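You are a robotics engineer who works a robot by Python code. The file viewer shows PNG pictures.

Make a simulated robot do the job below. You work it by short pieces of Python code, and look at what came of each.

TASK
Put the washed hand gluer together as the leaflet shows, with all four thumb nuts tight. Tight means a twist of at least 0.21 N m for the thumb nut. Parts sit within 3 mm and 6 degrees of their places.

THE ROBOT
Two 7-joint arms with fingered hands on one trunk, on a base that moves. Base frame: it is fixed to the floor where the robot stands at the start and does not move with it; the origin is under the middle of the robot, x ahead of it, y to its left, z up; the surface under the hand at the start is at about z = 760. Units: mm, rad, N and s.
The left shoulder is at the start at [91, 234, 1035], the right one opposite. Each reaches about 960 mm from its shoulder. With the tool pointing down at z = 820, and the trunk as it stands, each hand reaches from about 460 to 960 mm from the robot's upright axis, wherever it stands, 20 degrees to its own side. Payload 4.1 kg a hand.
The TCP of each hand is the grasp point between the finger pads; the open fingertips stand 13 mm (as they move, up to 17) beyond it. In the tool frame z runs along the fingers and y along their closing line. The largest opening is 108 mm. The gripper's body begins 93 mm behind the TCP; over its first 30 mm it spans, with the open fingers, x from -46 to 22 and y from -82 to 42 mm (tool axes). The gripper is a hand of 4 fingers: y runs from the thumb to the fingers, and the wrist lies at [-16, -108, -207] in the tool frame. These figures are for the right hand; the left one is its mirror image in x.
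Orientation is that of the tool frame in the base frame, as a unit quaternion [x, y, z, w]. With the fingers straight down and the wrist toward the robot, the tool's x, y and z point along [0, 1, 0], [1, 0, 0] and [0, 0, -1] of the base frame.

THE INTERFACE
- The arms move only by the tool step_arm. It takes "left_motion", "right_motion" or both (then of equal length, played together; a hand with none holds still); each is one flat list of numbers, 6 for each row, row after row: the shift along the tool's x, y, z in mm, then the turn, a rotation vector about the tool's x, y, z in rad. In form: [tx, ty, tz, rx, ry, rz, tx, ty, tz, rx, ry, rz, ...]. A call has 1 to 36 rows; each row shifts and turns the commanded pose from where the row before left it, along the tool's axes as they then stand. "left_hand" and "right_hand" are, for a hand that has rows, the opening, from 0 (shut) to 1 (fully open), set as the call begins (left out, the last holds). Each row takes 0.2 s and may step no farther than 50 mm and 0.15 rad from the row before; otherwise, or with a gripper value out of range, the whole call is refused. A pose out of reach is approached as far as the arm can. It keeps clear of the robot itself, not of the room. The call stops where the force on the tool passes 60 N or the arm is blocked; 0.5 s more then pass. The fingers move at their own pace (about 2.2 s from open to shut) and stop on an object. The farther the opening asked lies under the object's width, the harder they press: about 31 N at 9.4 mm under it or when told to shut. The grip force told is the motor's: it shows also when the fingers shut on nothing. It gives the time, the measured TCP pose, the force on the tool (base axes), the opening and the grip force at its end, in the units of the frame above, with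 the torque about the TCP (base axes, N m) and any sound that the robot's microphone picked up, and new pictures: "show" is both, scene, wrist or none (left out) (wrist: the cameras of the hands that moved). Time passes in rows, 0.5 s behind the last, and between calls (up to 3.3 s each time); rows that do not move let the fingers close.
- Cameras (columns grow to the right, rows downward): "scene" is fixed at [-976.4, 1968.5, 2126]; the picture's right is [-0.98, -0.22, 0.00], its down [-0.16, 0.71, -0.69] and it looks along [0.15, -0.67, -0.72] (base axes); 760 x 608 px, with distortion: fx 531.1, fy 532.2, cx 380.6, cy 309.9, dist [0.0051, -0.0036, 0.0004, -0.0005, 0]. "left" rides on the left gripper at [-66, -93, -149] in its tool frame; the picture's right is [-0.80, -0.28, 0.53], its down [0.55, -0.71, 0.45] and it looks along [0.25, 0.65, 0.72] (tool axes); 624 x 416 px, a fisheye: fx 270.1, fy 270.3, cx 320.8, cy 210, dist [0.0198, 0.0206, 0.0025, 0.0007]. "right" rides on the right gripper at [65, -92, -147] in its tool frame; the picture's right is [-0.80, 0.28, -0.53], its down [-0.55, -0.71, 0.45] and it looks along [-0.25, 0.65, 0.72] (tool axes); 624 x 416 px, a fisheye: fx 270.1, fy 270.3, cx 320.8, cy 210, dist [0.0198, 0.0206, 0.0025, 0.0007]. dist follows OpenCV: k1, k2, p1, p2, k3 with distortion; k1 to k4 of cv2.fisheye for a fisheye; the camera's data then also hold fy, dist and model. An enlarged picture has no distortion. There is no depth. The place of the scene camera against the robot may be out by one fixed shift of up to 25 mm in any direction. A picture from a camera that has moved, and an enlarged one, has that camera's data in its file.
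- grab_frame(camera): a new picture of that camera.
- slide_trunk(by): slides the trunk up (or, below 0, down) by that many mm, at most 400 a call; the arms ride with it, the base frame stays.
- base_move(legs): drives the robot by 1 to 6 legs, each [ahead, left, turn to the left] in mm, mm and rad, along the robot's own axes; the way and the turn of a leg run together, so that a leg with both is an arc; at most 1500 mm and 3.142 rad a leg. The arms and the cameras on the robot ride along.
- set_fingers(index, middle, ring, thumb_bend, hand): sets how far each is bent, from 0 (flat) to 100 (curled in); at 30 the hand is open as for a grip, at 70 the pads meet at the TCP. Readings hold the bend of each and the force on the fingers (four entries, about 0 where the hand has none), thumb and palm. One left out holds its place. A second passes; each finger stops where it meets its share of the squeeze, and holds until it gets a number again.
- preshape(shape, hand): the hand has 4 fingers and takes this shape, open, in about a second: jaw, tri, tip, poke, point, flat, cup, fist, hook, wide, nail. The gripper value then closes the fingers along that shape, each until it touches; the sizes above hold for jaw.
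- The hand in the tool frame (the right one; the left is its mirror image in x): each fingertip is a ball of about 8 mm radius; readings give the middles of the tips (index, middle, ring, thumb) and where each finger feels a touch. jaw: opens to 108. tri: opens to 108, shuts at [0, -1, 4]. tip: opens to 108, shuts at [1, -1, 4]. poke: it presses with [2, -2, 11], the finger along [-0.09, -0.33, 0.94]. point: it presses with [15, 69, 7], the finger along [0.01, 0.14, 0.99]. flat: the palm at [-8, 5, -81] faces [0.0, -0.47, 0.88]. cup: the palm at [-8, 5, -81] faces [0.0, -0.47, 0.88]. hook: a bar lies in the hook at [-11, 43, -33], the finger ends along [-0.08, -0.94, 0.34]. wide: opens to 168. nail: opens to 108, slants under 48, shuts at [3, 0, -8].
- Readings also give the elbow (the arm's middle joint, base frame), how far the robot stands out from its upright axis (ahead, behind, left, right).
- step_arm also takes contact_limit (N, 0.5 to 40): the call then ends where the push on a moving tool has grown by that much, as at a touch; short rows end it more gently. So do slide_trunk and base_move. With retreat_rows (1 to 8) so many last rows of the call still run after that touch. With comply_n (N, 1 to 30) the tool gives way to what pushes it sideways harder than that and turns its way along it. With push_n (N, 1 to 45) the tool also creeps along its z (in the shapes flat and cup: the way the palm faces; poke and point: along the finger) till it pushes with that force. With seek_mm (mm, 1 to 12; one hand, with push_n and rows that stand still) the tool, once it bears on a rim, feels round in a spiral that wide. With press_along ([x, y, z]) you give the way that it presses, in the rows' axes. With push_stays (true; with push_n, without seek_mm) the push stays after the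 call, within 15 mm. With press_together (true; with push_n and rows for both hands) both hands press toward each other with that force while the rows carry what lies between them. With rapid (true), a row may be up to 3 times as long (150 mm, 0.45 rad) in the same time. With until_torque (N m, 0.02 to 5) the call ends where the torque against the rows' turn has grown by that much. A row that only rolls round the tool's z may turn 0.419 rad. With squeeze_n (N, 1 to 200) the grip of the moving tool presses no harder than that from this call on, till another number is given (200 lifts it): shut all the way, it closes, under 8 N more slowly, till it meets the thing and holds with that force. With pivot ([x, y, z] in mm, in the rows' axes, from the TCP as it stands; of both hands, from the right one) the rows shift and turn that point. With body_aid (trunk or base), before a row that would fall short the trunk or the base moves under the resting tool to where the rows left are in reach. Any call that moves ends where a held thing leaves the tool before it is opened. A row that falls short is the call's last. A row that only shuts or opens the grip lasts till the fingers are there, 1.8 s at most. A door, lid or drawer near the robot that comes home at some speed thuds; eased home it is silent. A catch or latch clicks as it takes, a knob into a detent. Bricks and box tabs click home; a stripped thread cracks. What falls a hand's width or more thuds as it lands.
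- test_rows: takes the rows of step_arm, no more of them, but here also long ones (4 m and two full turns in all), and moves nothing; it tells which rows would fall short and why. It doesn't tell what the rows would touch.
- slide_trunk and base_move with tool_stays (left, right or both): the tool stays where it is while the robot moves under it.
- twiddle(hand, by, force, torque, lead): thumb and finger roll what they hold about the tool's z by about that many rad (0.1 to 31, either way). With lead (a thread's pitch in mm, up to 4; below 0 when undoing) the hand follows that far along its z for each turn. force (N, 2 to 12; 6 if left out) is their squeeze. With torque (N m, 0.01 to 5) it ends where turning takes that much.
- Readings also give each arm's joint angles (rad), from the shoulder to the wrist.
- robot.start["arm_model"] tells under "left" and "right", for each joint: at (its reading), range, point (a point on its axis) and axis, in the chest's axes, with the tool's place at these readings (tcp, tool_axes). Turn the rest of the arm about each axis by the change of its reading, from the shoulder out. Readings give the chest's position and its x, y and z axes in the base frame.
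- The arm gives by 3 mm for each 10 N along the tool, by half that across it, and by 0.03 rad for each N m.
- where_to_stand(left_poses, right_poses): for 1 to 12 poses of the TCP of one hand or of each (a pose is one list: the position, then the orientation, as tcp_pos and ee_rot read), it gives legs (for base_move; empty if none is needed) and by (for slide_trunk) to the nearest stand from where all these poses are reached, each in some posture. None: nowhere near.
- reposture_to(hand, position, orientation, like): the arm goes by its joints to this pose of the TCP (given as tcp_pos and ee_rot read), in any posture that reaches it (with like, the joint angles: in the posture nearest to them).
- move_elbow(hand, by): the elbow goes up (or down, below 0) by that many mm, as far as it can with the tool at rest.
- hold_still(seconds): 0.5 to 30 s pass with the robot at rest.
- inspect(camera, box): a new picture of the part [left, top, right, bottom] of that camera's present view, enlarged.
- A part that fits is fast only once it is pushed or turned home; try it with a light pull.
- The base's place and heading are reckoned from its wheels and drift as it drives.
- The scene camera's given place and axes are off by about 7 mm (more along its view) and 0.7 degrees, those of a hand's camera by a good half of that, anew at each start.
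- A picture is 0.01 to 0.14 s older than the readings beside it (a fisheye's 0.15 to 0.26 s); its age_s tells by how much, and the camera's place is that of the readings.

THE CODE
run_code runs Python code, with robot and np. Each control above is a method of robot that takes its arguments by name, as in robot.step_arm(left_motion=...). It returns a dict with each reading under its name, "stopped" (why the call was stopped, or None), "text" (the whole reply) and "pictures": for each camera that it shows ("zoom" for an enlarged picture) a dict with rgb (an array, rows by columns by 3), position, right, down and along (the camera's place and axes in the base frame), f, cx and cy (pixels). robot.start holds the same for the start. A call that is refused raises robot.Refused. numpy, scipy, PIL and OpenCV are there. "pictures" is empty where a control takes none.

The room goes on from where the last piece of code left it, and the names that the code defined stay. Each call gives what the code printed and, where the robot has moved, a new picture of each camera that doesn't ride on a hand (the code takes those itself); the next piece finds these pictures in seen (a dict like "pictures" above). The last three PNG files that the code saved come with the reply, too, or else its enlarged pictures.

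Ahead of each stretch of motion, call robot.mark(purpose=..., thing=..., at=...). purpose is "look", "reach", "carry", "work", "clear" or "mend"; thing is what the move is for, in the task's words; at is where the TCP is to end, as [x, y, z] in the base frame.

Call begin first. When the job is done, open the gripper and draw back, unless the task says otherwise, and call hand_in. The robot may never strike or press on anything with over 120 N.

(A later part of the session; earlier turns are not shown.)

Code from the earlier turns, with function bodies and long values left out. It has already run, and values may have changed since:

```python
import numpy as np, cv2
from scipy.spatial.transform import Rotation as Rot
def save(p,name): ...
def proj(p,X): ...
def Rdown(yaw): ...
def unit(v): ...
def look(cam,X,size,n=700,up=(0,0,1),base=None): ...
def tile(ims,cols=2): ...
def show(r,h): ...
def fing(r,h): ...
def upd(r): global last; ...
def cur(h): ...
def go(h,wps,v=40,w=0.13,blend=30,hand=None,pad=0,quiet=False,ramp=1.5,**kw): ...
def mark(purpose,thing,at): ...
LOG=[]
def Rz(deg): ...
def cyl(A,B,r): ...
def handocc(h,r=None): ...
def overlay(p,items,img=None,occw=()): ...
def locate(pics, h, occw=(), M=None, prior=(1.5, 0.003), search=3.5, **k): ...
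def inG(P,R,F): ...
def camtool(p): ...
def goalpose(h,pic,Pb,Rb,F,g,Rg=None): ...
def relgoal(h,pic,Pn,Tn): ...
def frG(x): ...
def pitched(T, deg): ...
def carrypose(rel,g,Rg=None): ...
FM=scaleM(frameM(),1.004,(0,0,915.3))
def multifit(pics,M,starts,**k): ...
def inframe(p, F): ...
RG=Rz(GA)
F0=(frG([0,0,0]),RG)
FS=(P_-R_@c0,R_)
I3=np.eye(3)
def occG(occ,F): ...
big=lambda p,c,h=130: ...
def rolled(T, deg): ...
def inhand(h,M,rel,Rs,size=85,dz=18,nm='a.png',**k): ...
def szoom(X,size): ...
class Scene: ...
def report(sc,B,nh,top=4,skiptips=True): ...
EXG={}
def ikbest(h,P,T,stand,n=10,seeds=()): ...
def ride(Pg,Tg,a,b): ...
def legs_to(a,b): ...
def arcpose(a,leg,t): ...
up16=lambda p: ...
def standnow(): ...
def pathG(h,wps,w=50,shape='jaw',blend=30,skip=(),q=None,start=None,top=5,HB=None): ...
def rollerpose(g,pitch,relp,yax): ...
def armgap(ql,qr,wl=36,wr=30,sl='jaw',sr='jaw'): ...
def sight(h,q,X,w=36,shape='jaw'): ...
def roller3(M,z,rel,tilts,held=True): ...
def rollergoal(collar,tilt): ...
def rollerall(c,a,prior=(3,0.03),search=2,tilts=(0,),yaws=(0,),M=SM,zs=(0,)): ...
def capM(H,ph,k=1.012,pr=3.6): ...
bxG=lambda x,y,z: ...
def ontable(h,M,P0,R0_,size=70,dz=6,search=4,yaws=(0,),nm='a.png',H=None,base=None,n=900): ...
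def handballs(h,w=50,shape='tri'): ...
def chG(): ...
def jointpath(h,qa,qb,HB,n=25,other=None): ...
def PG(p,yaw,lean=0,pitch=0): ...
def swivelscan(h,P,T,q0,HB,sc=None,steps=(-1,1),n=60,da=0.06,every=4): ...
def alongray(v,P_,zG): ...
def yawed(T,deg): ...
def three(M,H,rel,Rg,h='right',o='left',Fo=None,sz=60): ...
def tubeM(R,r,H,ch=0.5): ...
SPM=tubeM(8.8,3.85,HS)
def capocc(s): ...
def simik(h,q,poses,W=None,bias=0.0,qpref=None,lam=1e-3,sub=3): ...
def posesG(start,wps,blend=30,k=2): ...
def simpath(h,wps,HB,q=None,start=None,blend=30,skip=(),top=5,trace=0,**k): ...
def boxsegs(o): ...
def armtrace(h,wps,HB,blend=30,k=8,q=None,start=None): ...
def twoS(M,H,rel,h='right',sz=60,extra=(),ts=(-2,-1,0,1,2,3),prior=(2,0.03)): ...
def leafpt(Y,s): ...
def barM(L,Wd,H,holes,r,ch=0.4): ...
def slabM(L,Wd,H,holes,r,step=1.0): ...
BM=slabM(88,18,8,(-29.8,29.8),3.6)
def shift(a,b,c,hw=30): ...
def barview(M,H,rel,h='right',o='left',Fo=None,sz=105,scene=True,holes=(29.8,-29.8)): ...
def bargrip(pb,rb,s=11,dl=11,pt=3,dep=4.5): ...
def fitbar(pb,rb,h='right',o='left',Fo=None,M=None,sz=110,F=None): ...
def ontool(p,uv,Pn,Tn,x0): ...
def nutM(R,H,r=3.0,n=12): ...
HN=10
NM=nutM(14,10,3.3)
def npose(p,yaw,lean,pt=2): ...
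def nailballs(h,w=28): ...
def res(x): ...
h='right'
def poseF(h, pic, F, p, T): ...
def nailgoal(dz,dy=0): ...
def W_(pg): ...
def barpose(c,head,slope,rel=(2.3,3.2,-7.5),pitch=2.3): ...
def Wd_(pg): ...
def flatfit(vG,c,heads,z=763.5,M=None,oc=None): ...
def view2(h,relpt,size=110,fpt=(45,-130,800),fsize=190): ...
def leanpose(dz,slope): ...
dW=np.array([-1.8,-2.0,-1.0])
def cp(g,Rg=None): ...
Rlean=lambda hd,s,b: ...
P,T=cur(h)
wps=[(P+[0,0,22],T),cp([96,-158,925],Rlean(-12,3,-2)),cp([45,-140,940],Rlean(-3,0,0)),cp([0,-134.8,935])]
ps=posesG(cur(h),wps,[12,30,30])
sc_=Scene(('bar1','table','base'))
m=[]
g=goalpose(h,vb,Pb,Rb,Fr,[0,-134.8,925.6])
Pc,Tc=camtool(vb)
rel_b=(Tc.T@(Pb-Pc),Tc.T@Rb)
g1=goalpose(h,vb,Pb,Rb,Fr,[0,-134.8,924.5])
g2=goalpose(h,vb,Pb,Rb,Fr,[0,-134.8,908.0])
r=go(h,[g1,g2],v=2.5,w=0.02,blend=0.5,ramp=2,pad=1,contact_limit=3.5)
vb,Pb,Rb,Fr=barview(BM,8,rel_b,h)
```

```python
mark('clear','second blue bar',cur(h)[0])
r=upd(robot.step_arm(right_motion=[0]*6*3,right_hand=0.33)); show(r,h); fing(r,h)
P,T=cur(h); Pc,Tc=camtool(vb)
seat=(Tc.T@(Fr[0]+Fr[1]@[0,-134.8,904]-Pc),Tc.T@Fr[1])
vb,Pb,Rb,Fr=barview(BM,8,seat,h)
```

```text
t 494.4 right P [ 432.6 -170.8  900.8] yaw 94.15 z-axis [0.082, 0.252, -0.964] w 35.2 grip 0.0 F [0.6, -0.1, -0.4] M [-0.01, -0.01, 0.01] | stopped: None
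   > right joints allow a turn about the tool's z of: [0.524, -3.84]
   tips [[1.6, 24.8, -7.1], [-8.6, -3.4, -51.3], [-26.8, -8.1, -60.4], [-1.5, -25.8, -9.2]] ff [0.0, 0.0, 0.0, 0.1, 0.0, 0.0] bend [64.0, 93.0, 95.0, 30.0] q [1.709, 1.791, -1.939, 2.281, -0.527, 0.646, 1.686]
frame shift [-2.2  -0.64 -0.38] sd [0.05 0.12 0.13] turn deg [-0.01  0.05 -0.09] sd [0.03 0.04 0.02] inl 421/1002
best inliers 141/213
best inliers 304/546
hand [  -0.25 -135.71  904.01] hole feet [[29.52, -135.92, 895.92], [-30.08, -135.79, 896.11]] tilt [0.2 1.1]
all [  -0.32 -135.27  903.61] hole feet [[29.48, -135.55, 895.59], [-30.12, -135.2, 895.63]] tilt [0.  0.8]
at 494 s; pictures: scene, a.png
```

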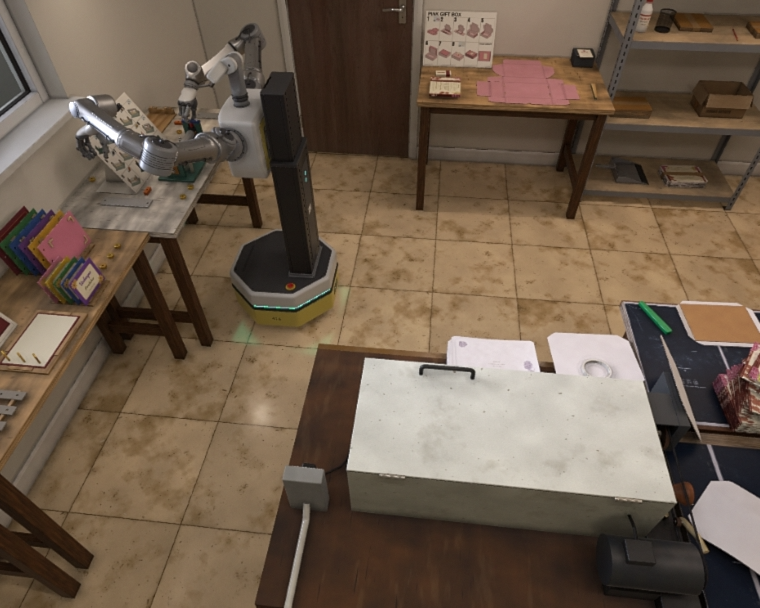

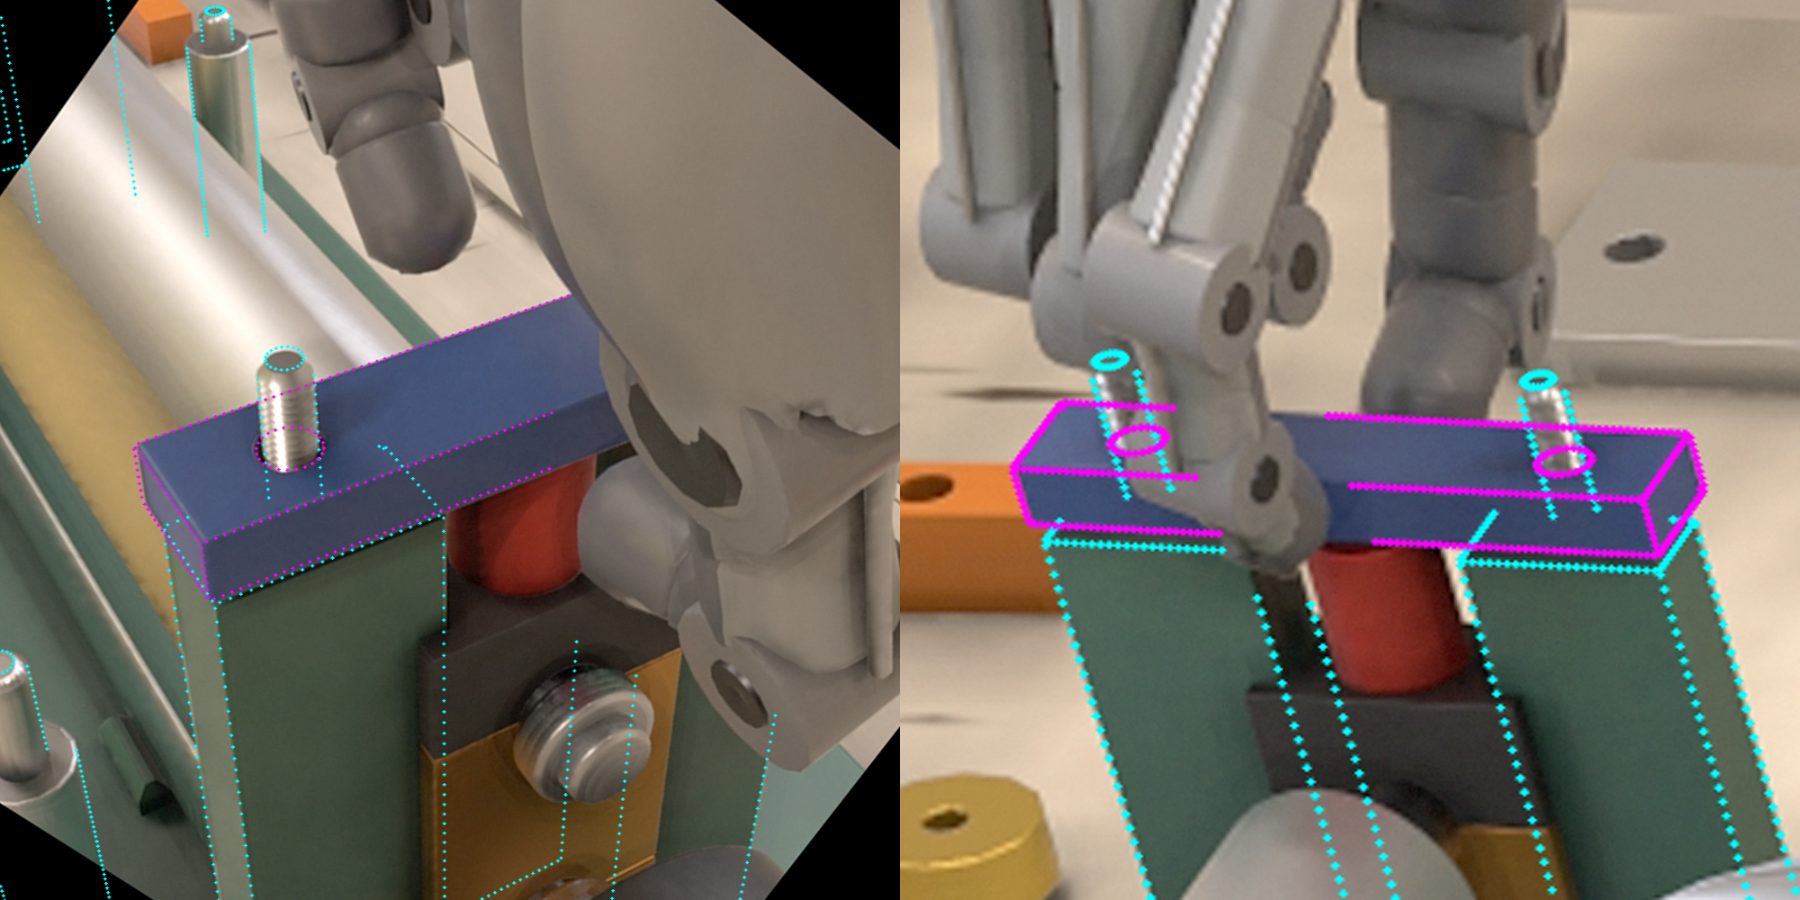

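```python
EXG.pop('bar1'); EXG['barR']=(np.array([0,-134.8,899.25]),I3,np.array([44,9,4.25]))
print(HN,NM['occ'],EXG['nut4'])
P,T=cur(h); HBt=handballs(h,38,'tip')
pn=np.array([150.6,-274.4,765.5])
wps=[(P+[0,0,38],T),npose(pn+[-40,45,150],112,0,1),npose(pn+[0,0,62],125,0,1)]
q=simpath(h,wps,nailballs(h,35),blend=[20,60],top=6)
q2=simpath(h,[npose(pn,125,0,1)],HBt,q=q,start=wps[-1],top=6)
q3=simpath(h,[npose(pn+[0,0,40],125,0,1),npose([90,-200,950],125,0,1),npose([29.8,-134.8,945],125,0,1),npose([29.8,-134.8,912],125,0,1)],handballs(h,26,'tip'),q=q2,start=npose(pn,125,0,1),blend=[20,50,3],top=6)
for i in (171,172,173,174): print(LOG[i]['right_fingertips'],LOG[i]['right_finger forces'],LOG[i].get('right_touch'))
```

```text
10 [('c', array([  0.,   0., -10.]), array([0., 0., 0.]), np.float64(13.522961568046956))] (array([ 151., -274.,  764.]), array([[1., 0., 0.],
       [0., 1., 0.],
       [0., 0., 1.]]), array([14., 14.,  7.]))
clear [(8.2, 'barR', 0, [-1, -134, 896]), (13.1, 'stud+1-1', 29, [-1, -134, 896]), (14.0, 'post-1-1', 34, [-1, -134, 896]), (19.0, 'post+1-1', 34, [-1, -134, 896]), (23.7, 'stud-1-1', 0, [-1, -134, 896]), (30.1, 'steel', 0, [-1, -134, 896])] margin 0.24 err 0.0 [ 1.6   1.31 -1.94  1.34 -0.56  1.48  1.01]
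clear [(-1.4, 'table', 34, [151, -274, 769]), (-1.2, 'nut4', 34, [151, -274, 776]), (38.0, 'orangeR', 40, [151, -274, 769]), (56.6, 'cradle', 37, [151, -274, 769]), (71.6, 'leaflet', 25, [151, -274, 769]), (71.8, 'rail1', 29, [151, -274, 769])] margin 0.53 err 0.0 [ 1.5   1.27 -1.95  1.32 -0.56  1.39  0.95]
clear [(-6.6, 'nut4', 34, [151, -274, 769]), (-1.3, 'table', 34, [151, -274, 769]), (1.5, 'barR', 34, [30, -135, 916]), (7.9, 'stud+1-1', 34, [30, -135, 921]), (9.3, 'post+1-1', 34, [30, -135, 916]), (29.3, 'post-1-1', 0, [30, -135, 916])] margin 0.53 err 0.0 [ 1.82  1.42 -1.88  1.92 -0.57  1.24  1.47]
[[0.6, 27.0, 3.3], [-10.1, -3.8, -51.2], [-26.6, -7.4, -59.9], [-1.8, -27.9, 2.9]] [0.1, 0.0, 0.0, 0.0, 0.3, 0.0] [None, None, None, [2.4, -30.4, 13.5]]
[[1.1, 16.9, 3.9], [-8.5, -3.0, -63.2], [-26.9, -4.6, -70.7], [-1.4, -21.1, 2.9]] [9.1, 0.1, 0.1, 0.1, 11.2, 0.0] [[2.4, 12.4, 3.7], None, None, [0.1, -16.7, 4.0]]
[[1.6, 18.2, 5.3], [-8.8, -3.1, -60.2], [-27.6, -4.6, -68.9], [-1.4, -21.1, 2.9]] [3.6, 0.1, 0.1, 0.0, 3.7, 0.0] [[1.0, 12.0, 3.8], None, None, [-0.8, -13.9, 3.1]]
[[1.0, 17.0, 4.9], [-8.7, -3.0, -62.6], [-27.0, -4.5, -69.9], [-1.4, -21.1, 2.9]] [4.8, 0.1, 0.0, 0.0, 5.4, 0.1] [[0.5, 12.3, 4.5], None, None, [-0.7, -14.3, 3.2]]
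at 494 s; pictures: none, as the robot has not moved
```

```python
PIN=np.array([1.3,0,-8.3])
def nlpose(p,yaw,lean=0,pt=0,h='right'):
    T_=RG@pitched(rolled(Rdown(yaw),lean),pt); return frG(p)-T_@(PIN*[1 if h=='right' else -1,1,1]),T_
P,T=cur(h); pn=np.array([150.6,-274.4,766.0])
wps=[(P+[0,0,40],T),nlpose(pn+[-30,35,140],115),nlpose(pn+[0,0,60],125),nlpose(pn+[0,0,26],125)]
q=simpath(h,wps,nailballs(h,38),blend=[20,70,20],top=4)
mark('reach','first thumb nut',nlpose(pn,125)[0])
r=go(h,wps,v=30,w=0.08,blend=[20,70,20],ramp=2.5,pad=1,hand=0.352); fing(r,h)
v,Pn,Rn=ontable(h,NM,frG([150.6,-274.4,770.5]),RG,size=70,dz=5,search=5,yaws=(0,10,20))
```

```text
clear [(9.7, 'barR', 0, [-1, -134, 896]), (13.0, 'stud+1-1', 0, [41, -170, 923]), (13.9, 'nut4', 0, [152, -274, 784]), (15.1, 'post-1-1', 34, [-1, -134, 896])] margin 0.24 err 0.0 [ 1.53  1.28 -1.96  1.34 -0.57  1.4   0.97]
t 498.4 right P [ 600.  -292.4  789.1] yaw 131.05 z-axis [0.003, -0.003, -1.0] w 37.2 grip 0.0 F [0.0, -1.0, 0.3] M [0.0, 0.02, 0.02] | stopped: None
   > right joints allow a turn about the tool's z of: [1.571, -4.363]
   rows 16 err [0.37 0.56 0.87] [-3.  -3.3 -1.4]
   tips [[0.8, 26.9, -7.1], [-8.6, -3.4, -51.3], [-26.8, -8.1, -60.4], [-1.3, -27.0, -8.8]] ff [0.0, 0.1, 0.1, 0.0, 0.0, 0.1] bend [62.0, 93.0, 95.0, 29.0] q [1.553, 1.292, -1.962, 1.363, -0.574, 1.391, 0.986]
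best inliers 153/220
found [ 595.39 -293.74  772.38] G [ 147.3 -274.   767.8] shift [-3.3   0.06 -2.66] yaw 15.54 in tool [ 5.54  2.54 15.99] pic-read [ 1.2  0.4 -0.7]
at 498 s; pictures: scene, a.png
```

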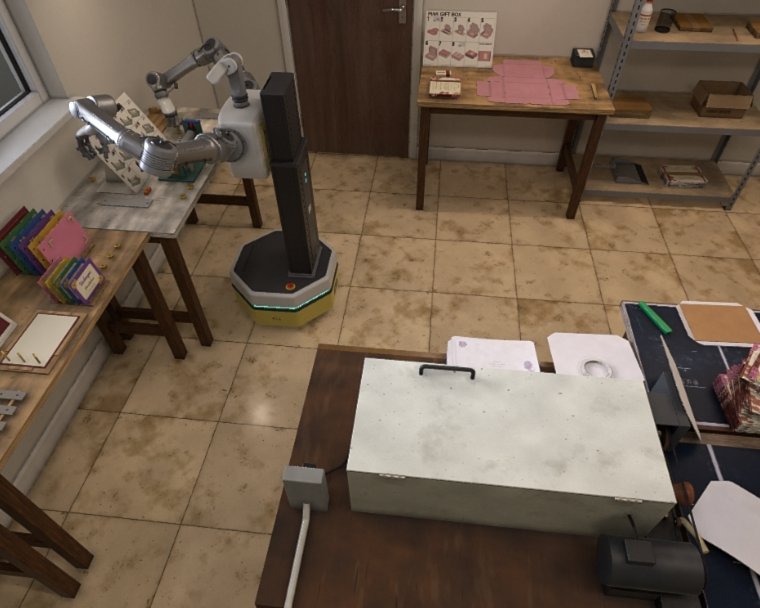

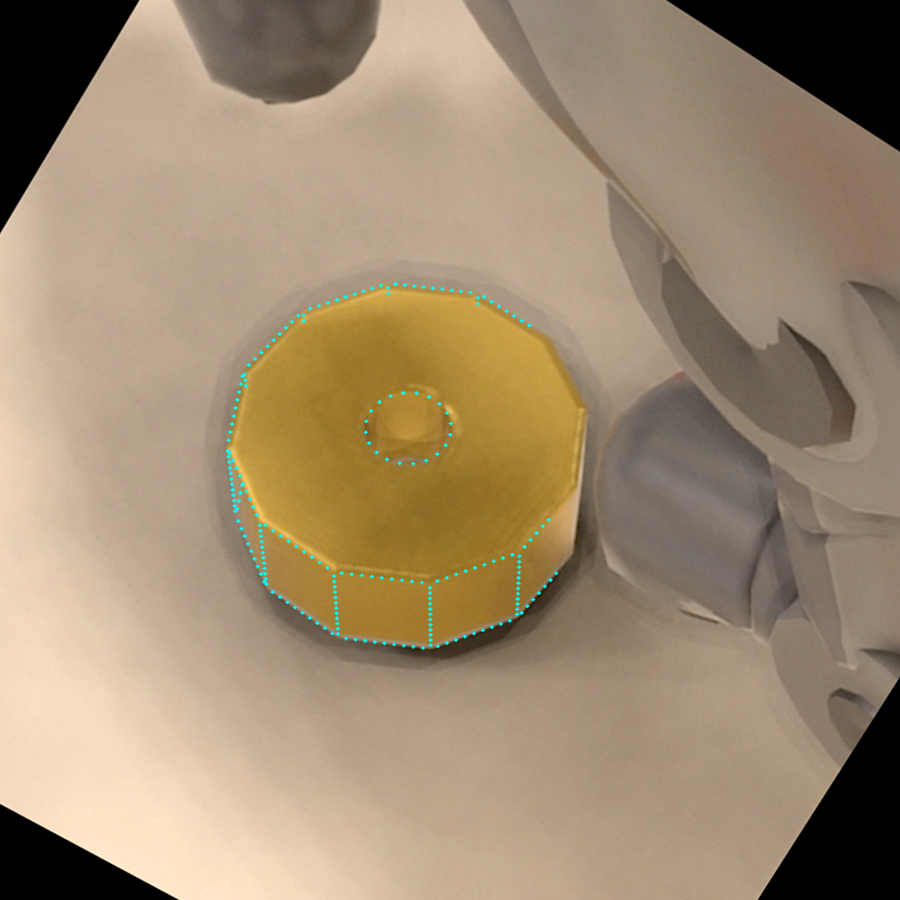

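```python
def flatyaw(Rn,near):
    a=np.degrees(np.arctan2(Rn[1,0],Rn[0,0]))+15; return a+30*np.round((near-a)/30)
def picknut(h,v,Pn,Rn,near,ztop=773.8,dep=4.0,sq=7):
    d=unit(Pn-v['position']); Pa=Pn+d*(ztop-Pn[2])/d[2]; yw=flatyaw(Rn,near); Tn=Rdown(yw); pin=PIN*[1 if h=='right' else -1,1,1]
    gB=relgoal(h,v,Pa-[0,0,dep]-Tn@pin,Tn); gA=(gB[0]+[0,0,14],gB[1]); print('yaw',yw,'goal',np.round(gB[0],1))
    r=go(h,[gA,gB],v=6,w=0.06,blend=4,ramp=1.5,pad=1,contact_limit=4); fing(r,h)
    return Pa,r
Pa,r=picknut(h,v,Pn,Rn,122)
v,Pn,Rn=ontable(h,NM,Pa,Rn,size=70,dz=5,search=3)
```

```text
yaw 120.53723134666154 goal [ 595.5 -294.5  762.2]
t 500.3 right P [ 597.4 -294.3  762.6] yaw 120.69 z-axis [0.004, -0.005, -1.0] w 37.2 grip 0.0 F [-0.2, -0.3, -0.1] M [0.0, 0.01, -0.01] | stopped: None
   > right joints allow a turn about the tool's z of: [1.396, -4.538]
   rows 8 err [1.89 0.18 0.38] [-3.1 -2.5  3.5]
   tips [[0.8, 26.9, -7.1], [-8.6, -3.4, -51.3], [-26.8, -8.1, -60.4], [-1.3, -27.0, -8.8]] ff [0.0, 0.0, 0.0, 0.0, 0.0, 0.0] bend [62.0, 93.0, 95.0, 29.0] q [1.497, 1.328, -1.958, 1.415, -0.545, 1.243, 1.087]
best inliers 147/203
found [ 594.5  -294.08  772.32] G [ 146.4 -274.2  767.8] shift [-1.05  0.59 -1.48] yaw 15.29 in tool [ 3.33  0.35 -9.7 ] pic-read [0.2 1.6 0. ]
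at 500 s; pictures: scene, a.png
```

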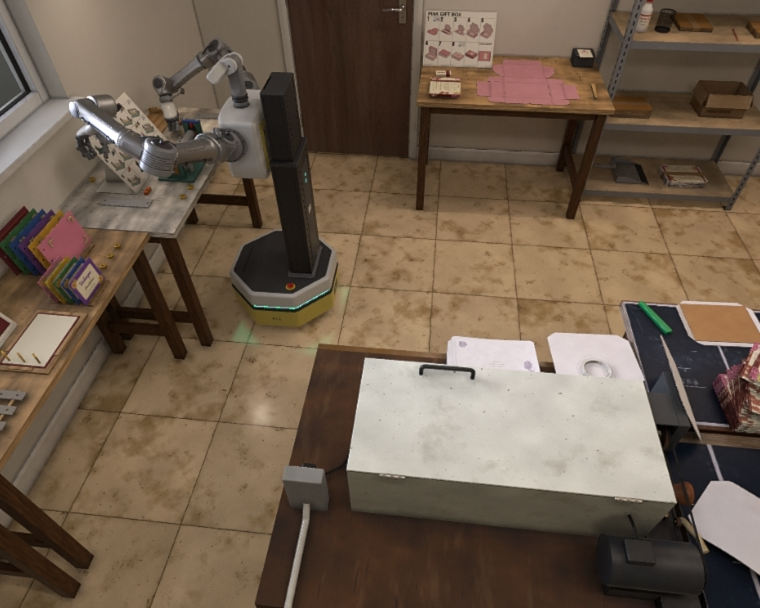

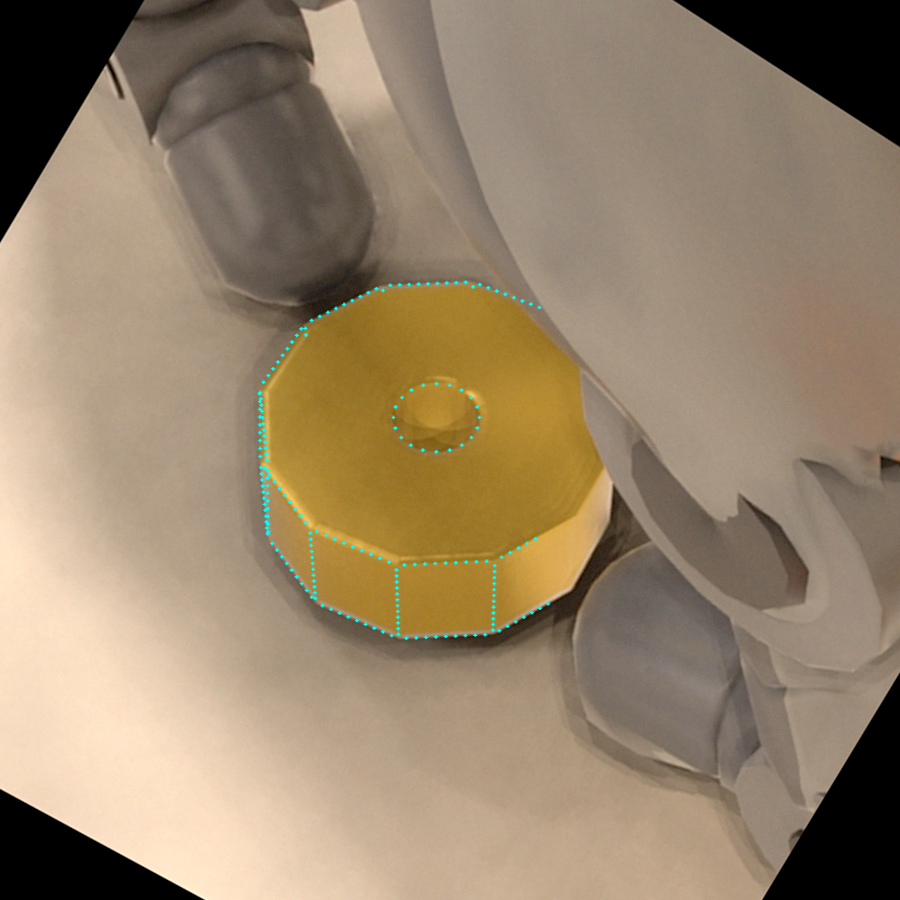

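```python
r=upd(robot.step_arm(right_motion=[1.35,0,0.6,0,0,0]*2)); show(r,h)
r=upd(robot.step_arm(right_motion=[0]*6*5,right_hand=0.0,squeeze_n=7)); show(r,h); fing(r,h); print(r.get('right_touch'))
P,T=cur(h)
v,Pn,Rn,rel_n=inhand(h,NM,[0.8,0,-11.5],[Rn],size=70,dz=5)
print(np.round(rel_n[1],3))
```

```text
t 501.0 right P [ 594.8 -295.   762.3] yaw 120.69 z-axis [0.005, -0.005, -1.0] w 37.2 grip 0.0 F [-0.4, 0.2, 0.0] M [0.0, -0.02, 0.01] | stopped: None
   > right joints allow a turn about the tool's z of: [1.396, -4.538]
t 503.0 right P [ 594.8 -295.3  762.1] yaw 120.69 z-axis [0.004, -0.005, -1.0] w 22.4 grip 7.3 F [0.2, -0.2, 0.4] M [-0.01, 0.01, -0.01] | stopped: None
   > right joints allow a turn about the tool's z of: [1.396, -4.538]
   tips [[1.8, 18.4, -7.9], [-9.3, -4.8, -61.2], [-26.8, -7.7, -68.5], [0.0, -19.5, -8.8]] ff [5.8, 0.0, 0.0, 0.0, 5.8, 0.1] bend [70.0, 99.0, 100.0, 30.0] q [1.496, 1.335, -1.958, 1.426, -0.548, 1.237, 1.089]
[[1.8, 13.3, -7.5], None, None, [-0.3, -13.2, -8.7]]
best inliers 127/168
in tool [  0.66   0.39 -11.82] rot vs first [-0.79 -0.    2.18]
[[-0.97 -0.23 -0.01]
 [-0.23  0.97  0.01]
 [ 0.01  0.01 -1.  ]]
at 503 s; pictures: scene, a.png
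```

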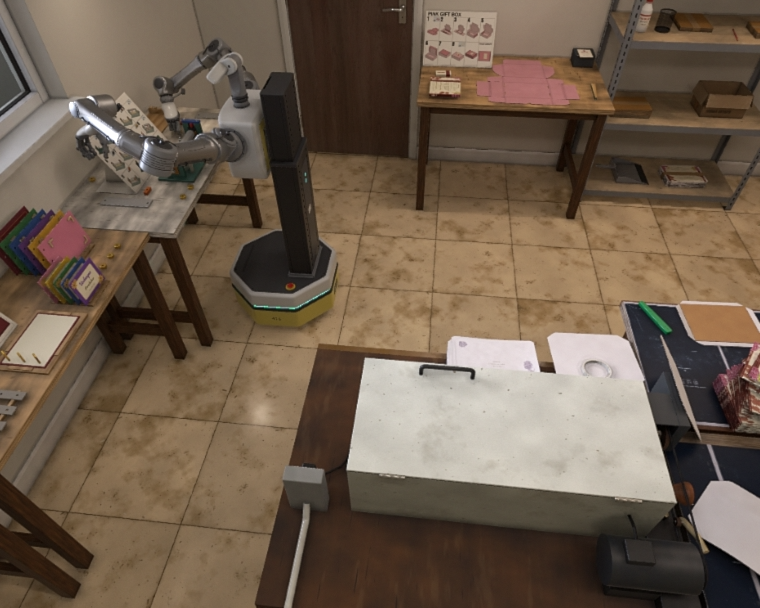

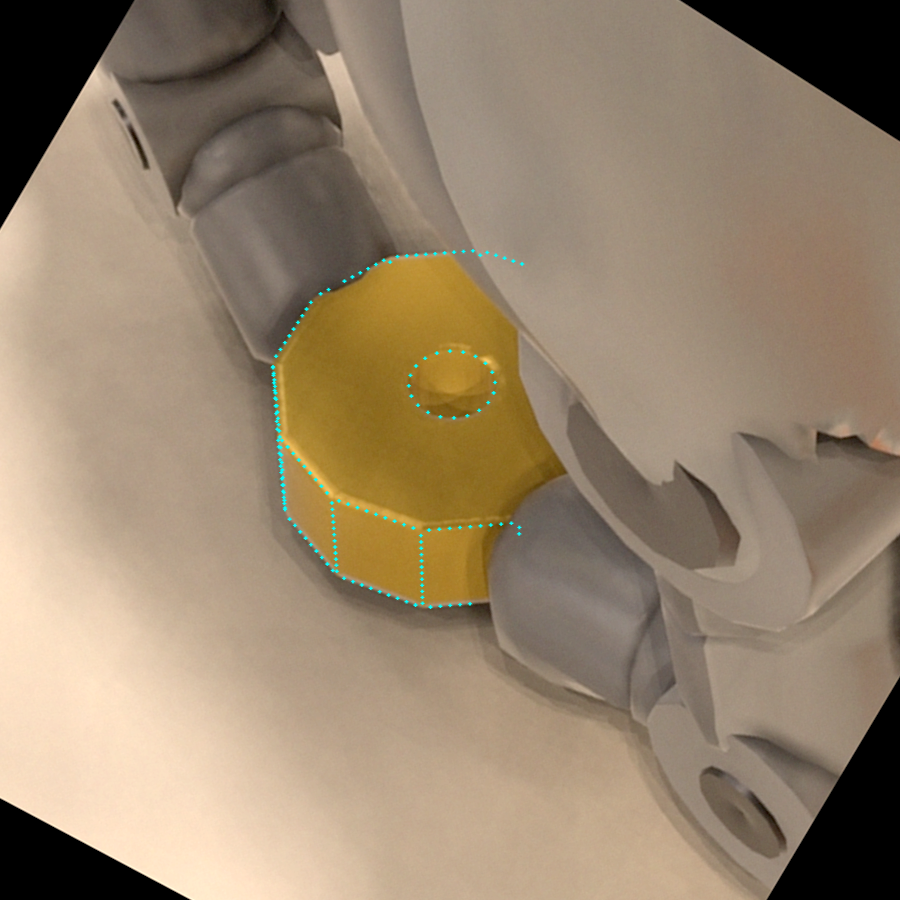

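```python
def nutpose(rel,g,yawG,dW=np.zeros(3)):
    # nut upright with its top centre at g; the tool's yaw as given
    T0=RG@Rdown(yawG); n=T0@rel[1][:,2]; ax=np.cross(n,[0,0,1]); T_=Rot.from_rotvec(ax).as_matrix()@T0
    return frG(g)+dW-T_@rel[0],T_
dW=np.array([-2.3,-0.6,-1.0]); P,T=cur(h)
wps=[(P+[0,0,45],T),nutpose(rel_n,[80,-185,950],115,dW),nutpose(rel_n,[29.8,-134.8,946],115,dW),nutpose(rel_n,[29.8,-134.8,934.5],115,dW)]
q=simpath(h,wps,nailballs(h,23),blend=[25,50,8],skip=('nut4',),top=4)
mark('carry','first thumb nut',nutpose(rel_n,[29.8,-134.8,926],115,dW)[0])
r=go(h,wps,v=26,w=0.08,blend=[25,50,8],ramp=3,pad=1); fing(r,h); print(r.get('right_touch'))
def nutview(h,rel,stud,scene=True,o=None,Fo=None,sz=62):
    P,T=cur(h); sx=1 if h=='right' else -1
    vb=look(h,P+T@(rel[0]+[4*sx,0,12]),sz,900); vw=look(h,P+T@[15*sx,-10,60],160,900); P,T=camtool(vb)
    Pb,Rb=P+T@rel[0],T@rel[1]
    bars=[(F0[0]+F0[1]@np.array([x,y,899.3]),) for x in (0,) for y in (134.8,-134.8)]
    oc_b=[cyl(Pb,Pb-Rb[:,2]*13,14.5)]+[cyl(frG([-44,y+s,899.3]),frG([44,y+s,899.3]),6) for y in (134.8,-134.8) for s in (-5,5)]+[cyl(frG([x,y,903]),frG([x,y,917]),15) for x,y in NUTON]
    F=locate([vw,vb],h,occw=oc_b)
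    p0,r0=inG(Pb,Rb,F); vbG=inframe(vb,F); oc=occG(handocc(h),F0); d=unit(p0-vbG['position']); pics=[vbG]
    p1,r1=multifit([vbG],NM,[(p0,Rz(a)@r0) for a in (0,10,20)],prior=(1.5,0.03),search=2,depth=1,occw=oc)
    if Fo is not None: pics.append(inframe(look(o,frG(p0-[0,0,10]),sz+10,900),Fo))
    if scene: pics.append(inframe(szoom(frG(p0-[0,0,8]),110),FS))
    p2,r2=(p1,r1) if len(pics)==1 else multifit(pics,NM,[(p1+d*t,r1) for t in (-2,-1,0,1,2)],prior=(2,0.03),search=0,occw=oc)
    pt,rt=inG(P,T,F)
    for nm,p_,r_ in (('hand',p1,r1),('all',p2,r2)): print(nm,'top',np.round(p_,2),'foot-stud',np.round(p_+r_@[0,0,-13]-np.r_[stud,915.3],2),'tilt',np.round(np.degrees(r_[:2,2]),1),'in tool',np.round(rt.T@(p_-pt),2),'yaw %.1f'%(np.degrees(np.arctan2(r_[1,0],r_[0,0]))%30))
    ims=[overlay(x,[(FM,np.zeros(3),I3),(NM,p2,r2)],occw=oc) for x in pics]
    if scene: ims[-1]=big(ims[-1],np.clip(proj(pics[-1],p2-[0,0,8])[0],170,[590,437]),170)
    save(tile([cv2.resize(np.asarray(x),(900,900)) for x in ims[:2]]) if len(ims)>1 else ims[0],'a.png')
    return vb,F[0]+F[1]@p2,F[1]@r2,F
NUTON=[]
vb,Pn,Rn,Fr=nutview(h,rel_n,(29.8,-134.8))
```

```text
clear [(0.2, 'table', 0, [147, -275, 758]), (13.4, 'stud+1-1', 34, [28, -135, 922]), (19.2, 'barR', 0, [28, -135, 922]), (27.7, 'post+1-1', 0, [28, -135, 922])] margin 0.53 err 0.0 [ 1.85  1.48 -1.88  1.98 -0.58  1.15  1.62]
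t 506.7 right P [ 461.7 -168.7  926.1] yaw 121.16 z-axis [-0.003, 0.012, -1.0] w 21.8 grip 6.6 F [-0.1, 0.1, -0.6] M [0.01, -0.03, -0.04] | stopped: None
   > right joints allow a turn about the tool's z of: [1.047, -5.061]
   rows 16 err [-0.41 -0.37 -0.12] [-1.7  4.6  0.5]
   tips [[2.1, 18.0, -8.5], [-9.8, -2.4, -63.0], [-26.6, -5.1, -70.5], [0.0, -19.5, -8.8]] ff [6.6, 0.0, 0.0, 0.0, 6.5, 0.0] bend [71.0, 100.0, 100.0, 29.0] q [1.82, 1.491, -1.848, 1.983, -0.597, 1.15, 1.634]
[[1.7, 13.7, -8.6], None, None, [0.4, -13.5, -9.4]]
frame shift [-2.11 -0.57  0.04] sd [0.09 0.2  0.25] turn deg [-0.21 -0.07  0.14] sd [0.09 0.06 0.09] inl 203/540
best inliers 119/151
best inliers 207/310
hand top [  30.28 -134.46  933.79] foot-stud [0.41 0.35 5.49] tilt [ 0.3 -0.1] in tool [  0.43   0.56 -11.51] yaw 11.6
all top [  30.17 -135.    934.48] foot-stud [ 0.27 -0.29  6.18] tilt [0.4 0.4] in tool [  0.75   0.13 -12.2 ] yaw 12.7
at 507 s; pictures: scene, a.png
```

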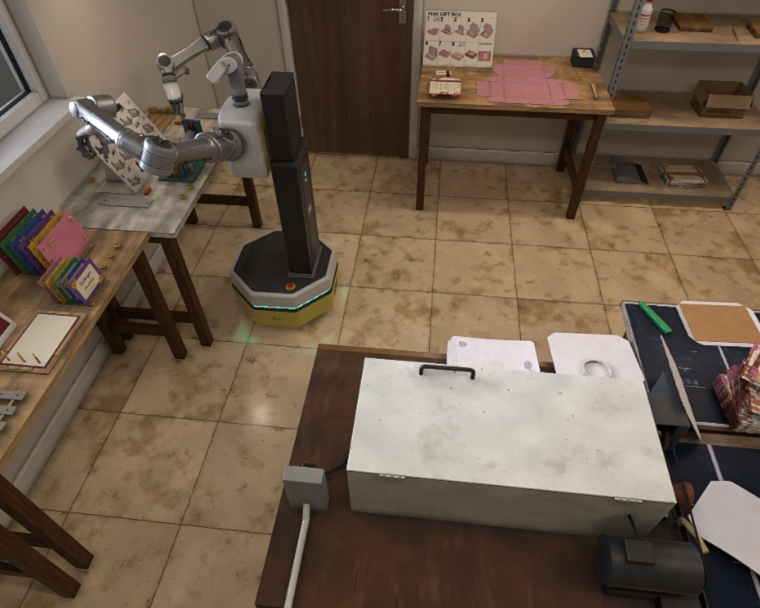

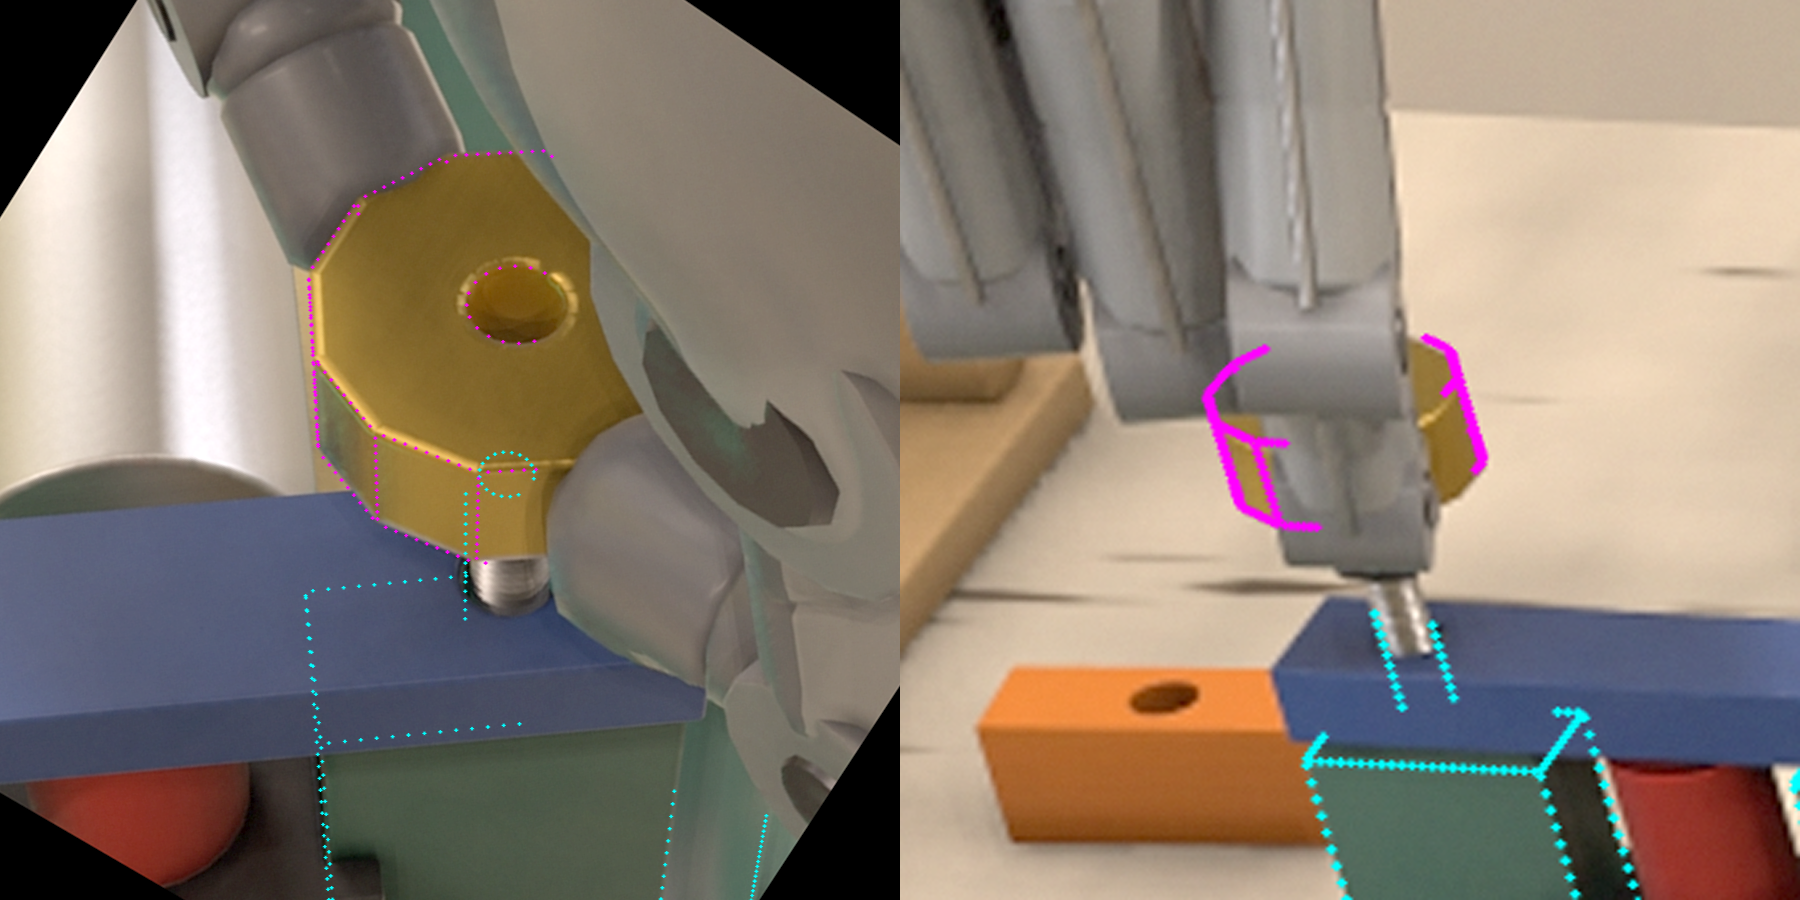

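```python
Pc,Tc=camtool(vb); rel_n=(Tc.T@(Pn-Pc),Tc.T@Rn)
P,T=cur(h); g=(P+RG@[-0.3,0,-12.5],T)
r=go(h,[g],v=1.6,ramp=1.5,pad=1,contact_limit=2.5); fing(r,h); print(r.get('right_touch'))
vb,Pn,Rn,Fr=nutview(h,rel_n,(29.8,-134.8))
```

```text
t 509.4 right P [ 462.3 -169.9  914.3] yaw 120.94 z-axis [0.0, 0.015, -1.0] w 22.0 grip 6.3 F [-1.0, -2.0, 0.0] M [0.02, 0.0, -0.02] | stopped: None
   > right joints allow a turn about the tool's z of: [1.047, -5.061]
   rows 11 err [ 0.89 -1.17  0.7 ] [ 3.  -3.3 -3.9]
   tips [[2.1, 18.0, -8.5], [-9.8, -2.4, -63.0], [-26.6, -5.1, -70.5], [0.0, -19.5, -8.8]] ff [5.9, 0.1, 0.1, 0.0, 6.9, 0.0] bend [71.0, 100.0, 100.0, 29.0] q [1.798, 1.485, -1.854, 1.988, -0.609, 1.127, 1.621]
[[2.2, 12.5, -8.2], None, None, [-0.1, -13.3, -9.4]]
frame shift [-2.19 -1.82 -1.37] sd [0.08 0.18 0.26] turn deg [-0.09  0.14 -0.21] sd [0.08 0.06 0.09] inl 195/576
best inliers 111/153
best inliers 172/311
hand top [  30.19 -134.48  922.84] foot-stud [ 0.41  0.22 -5.46] tilt [-0.1  0.4] in tool [  0.73   0.26 -11.65] yaw 12.6
all top [  30.17 -135.12  923.67] foot-stud [ 0.43 -0.45 -4.63] tilt [-0.3  0.6] in tool [  1.01  -0.3  -12.49] yaw 12.5
at 509 s; pictures: scene, a.png
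```

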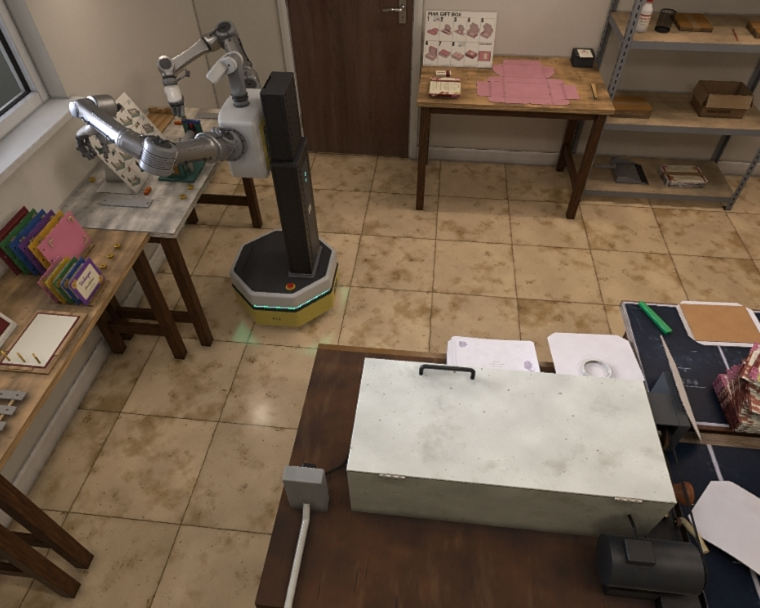

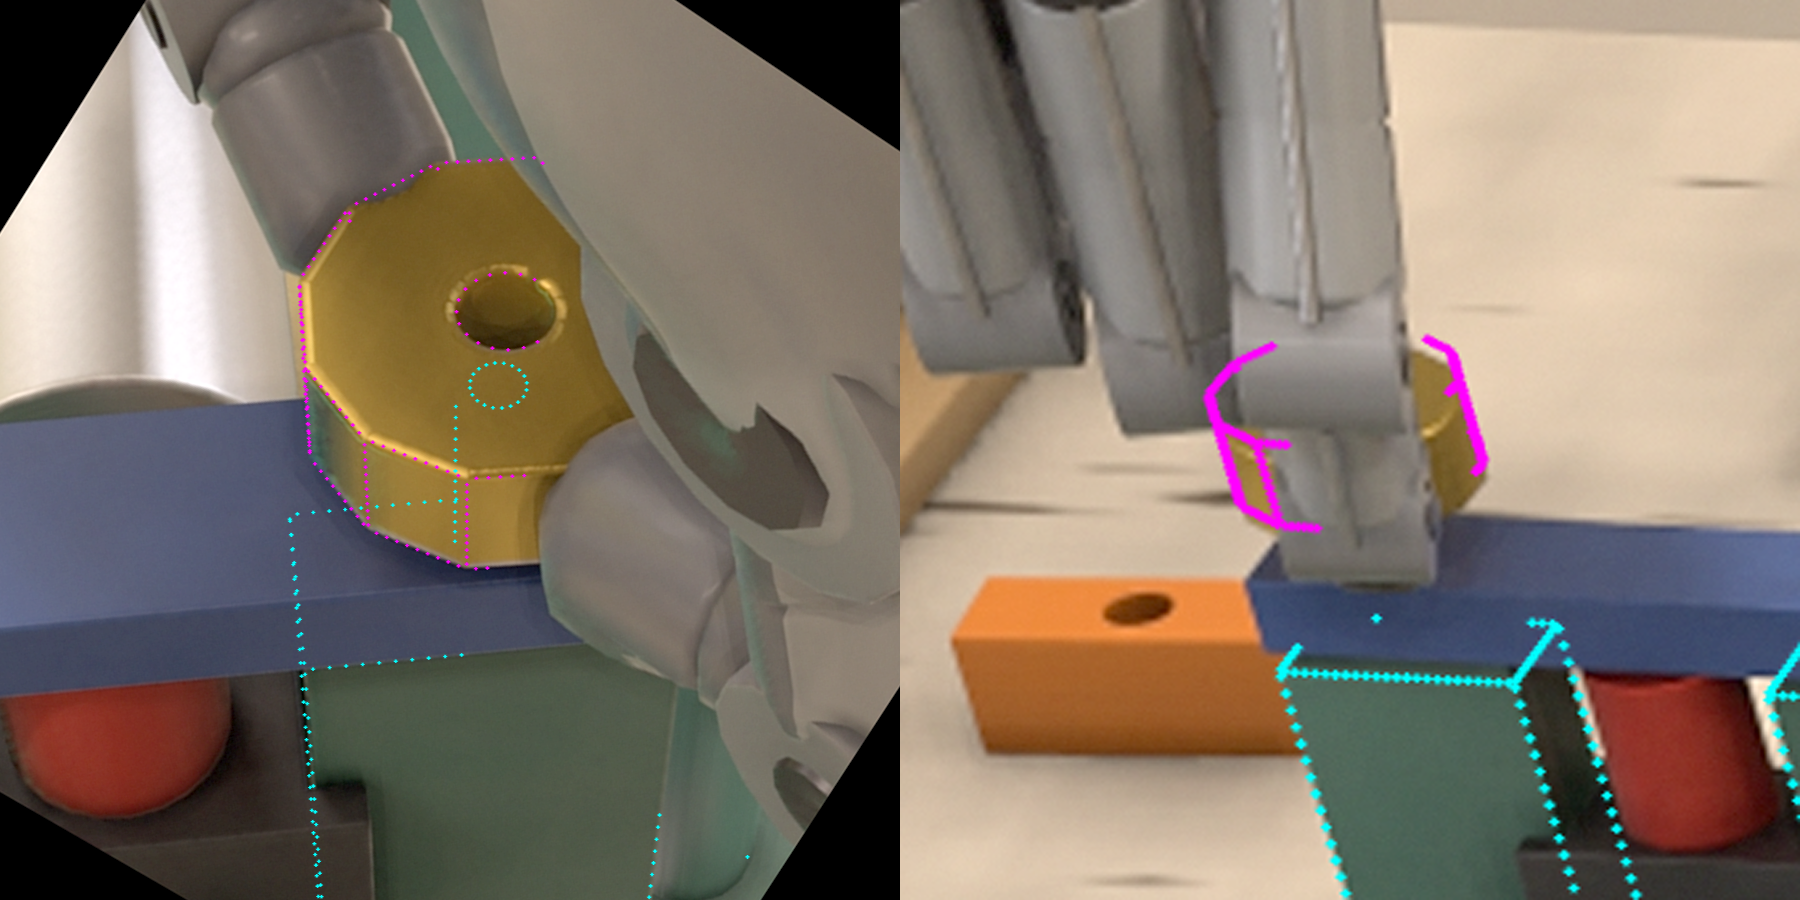

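```python
P,T=cur(h); g=(P+np.array([-0.3,-0.4,-8]),T)
r=go(h,[g],v=1.2,ramp=1.5,pad=2,contact_limit=3); fing(r,h); print(r.get('right_touch'))
vb,Pn,Rn,Fr=nutview(h,rel_n,(29.8,-134.8))
```

```text
t 510.6 right P [ 461.9 -169.7  914. ] yaw 120.94 z-axis [0.0, 0.015, -1.0] w 22.9 grip 7.1 F [0.1, -1.7, 0.3] M [-0.03, -0.01, -0.01] | stopped: stopped in row 4 (right hand): the force on the tool changed by as much as was asked; the commanded pose now lies on the row's line, as far along as the tool got
   > right joints allow a turn about the tool's z of: [1.047, -5.061]
   > stopped in row 4 (right hand): the force on the tool changed by as much as was asked; the commanded pose now lies on the row's line, as far along as the tool got
   rows 11 err [-0.1  0.6  7.7] [0. 0. 0.]
   tips [[2.1, 18.0, -8.5], [-9.8, -2.4, -63.0], [-26.6, -5.1, -70.5], [0.5, -20.9, -9.4]] ff [5.3, 0.0, 0.0, 0.0, 6.8, 0.1] bend [71.0, 100.0, 100.0, 29.0] q [1.796, 1.485, -1.852, 1.99, -0.609, 1.126, 1.623]
[[2.0, 12.5, -8.5], None, None, [-0.1, -14.4, -9.1]]
frame shift [-2.16 -1.79 -1.37] sd [0.09 0.2  0.28] turn deg [-0.11  0.17  0.05] sd [0.09 0.06 0.09] inl 204/571
best inliers 109/156
best inliers 178/313
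hand top [  30.14 -134.45  922.53] foot-stud [ 0.35  0.26 -5.77] tilt [-0.   0.4] in tool [  0.45  -0.06 -11.65] yaw 12.3
all top [  30.06 -134.78  922.97] foot-stud [ 0.29 -0.17 -5.32] tilt [-0.1  0.8] in tool [  0.66  -0.33 -12.1 ] yaw 12.8
at 511 s; pictures: scene, a.png
```

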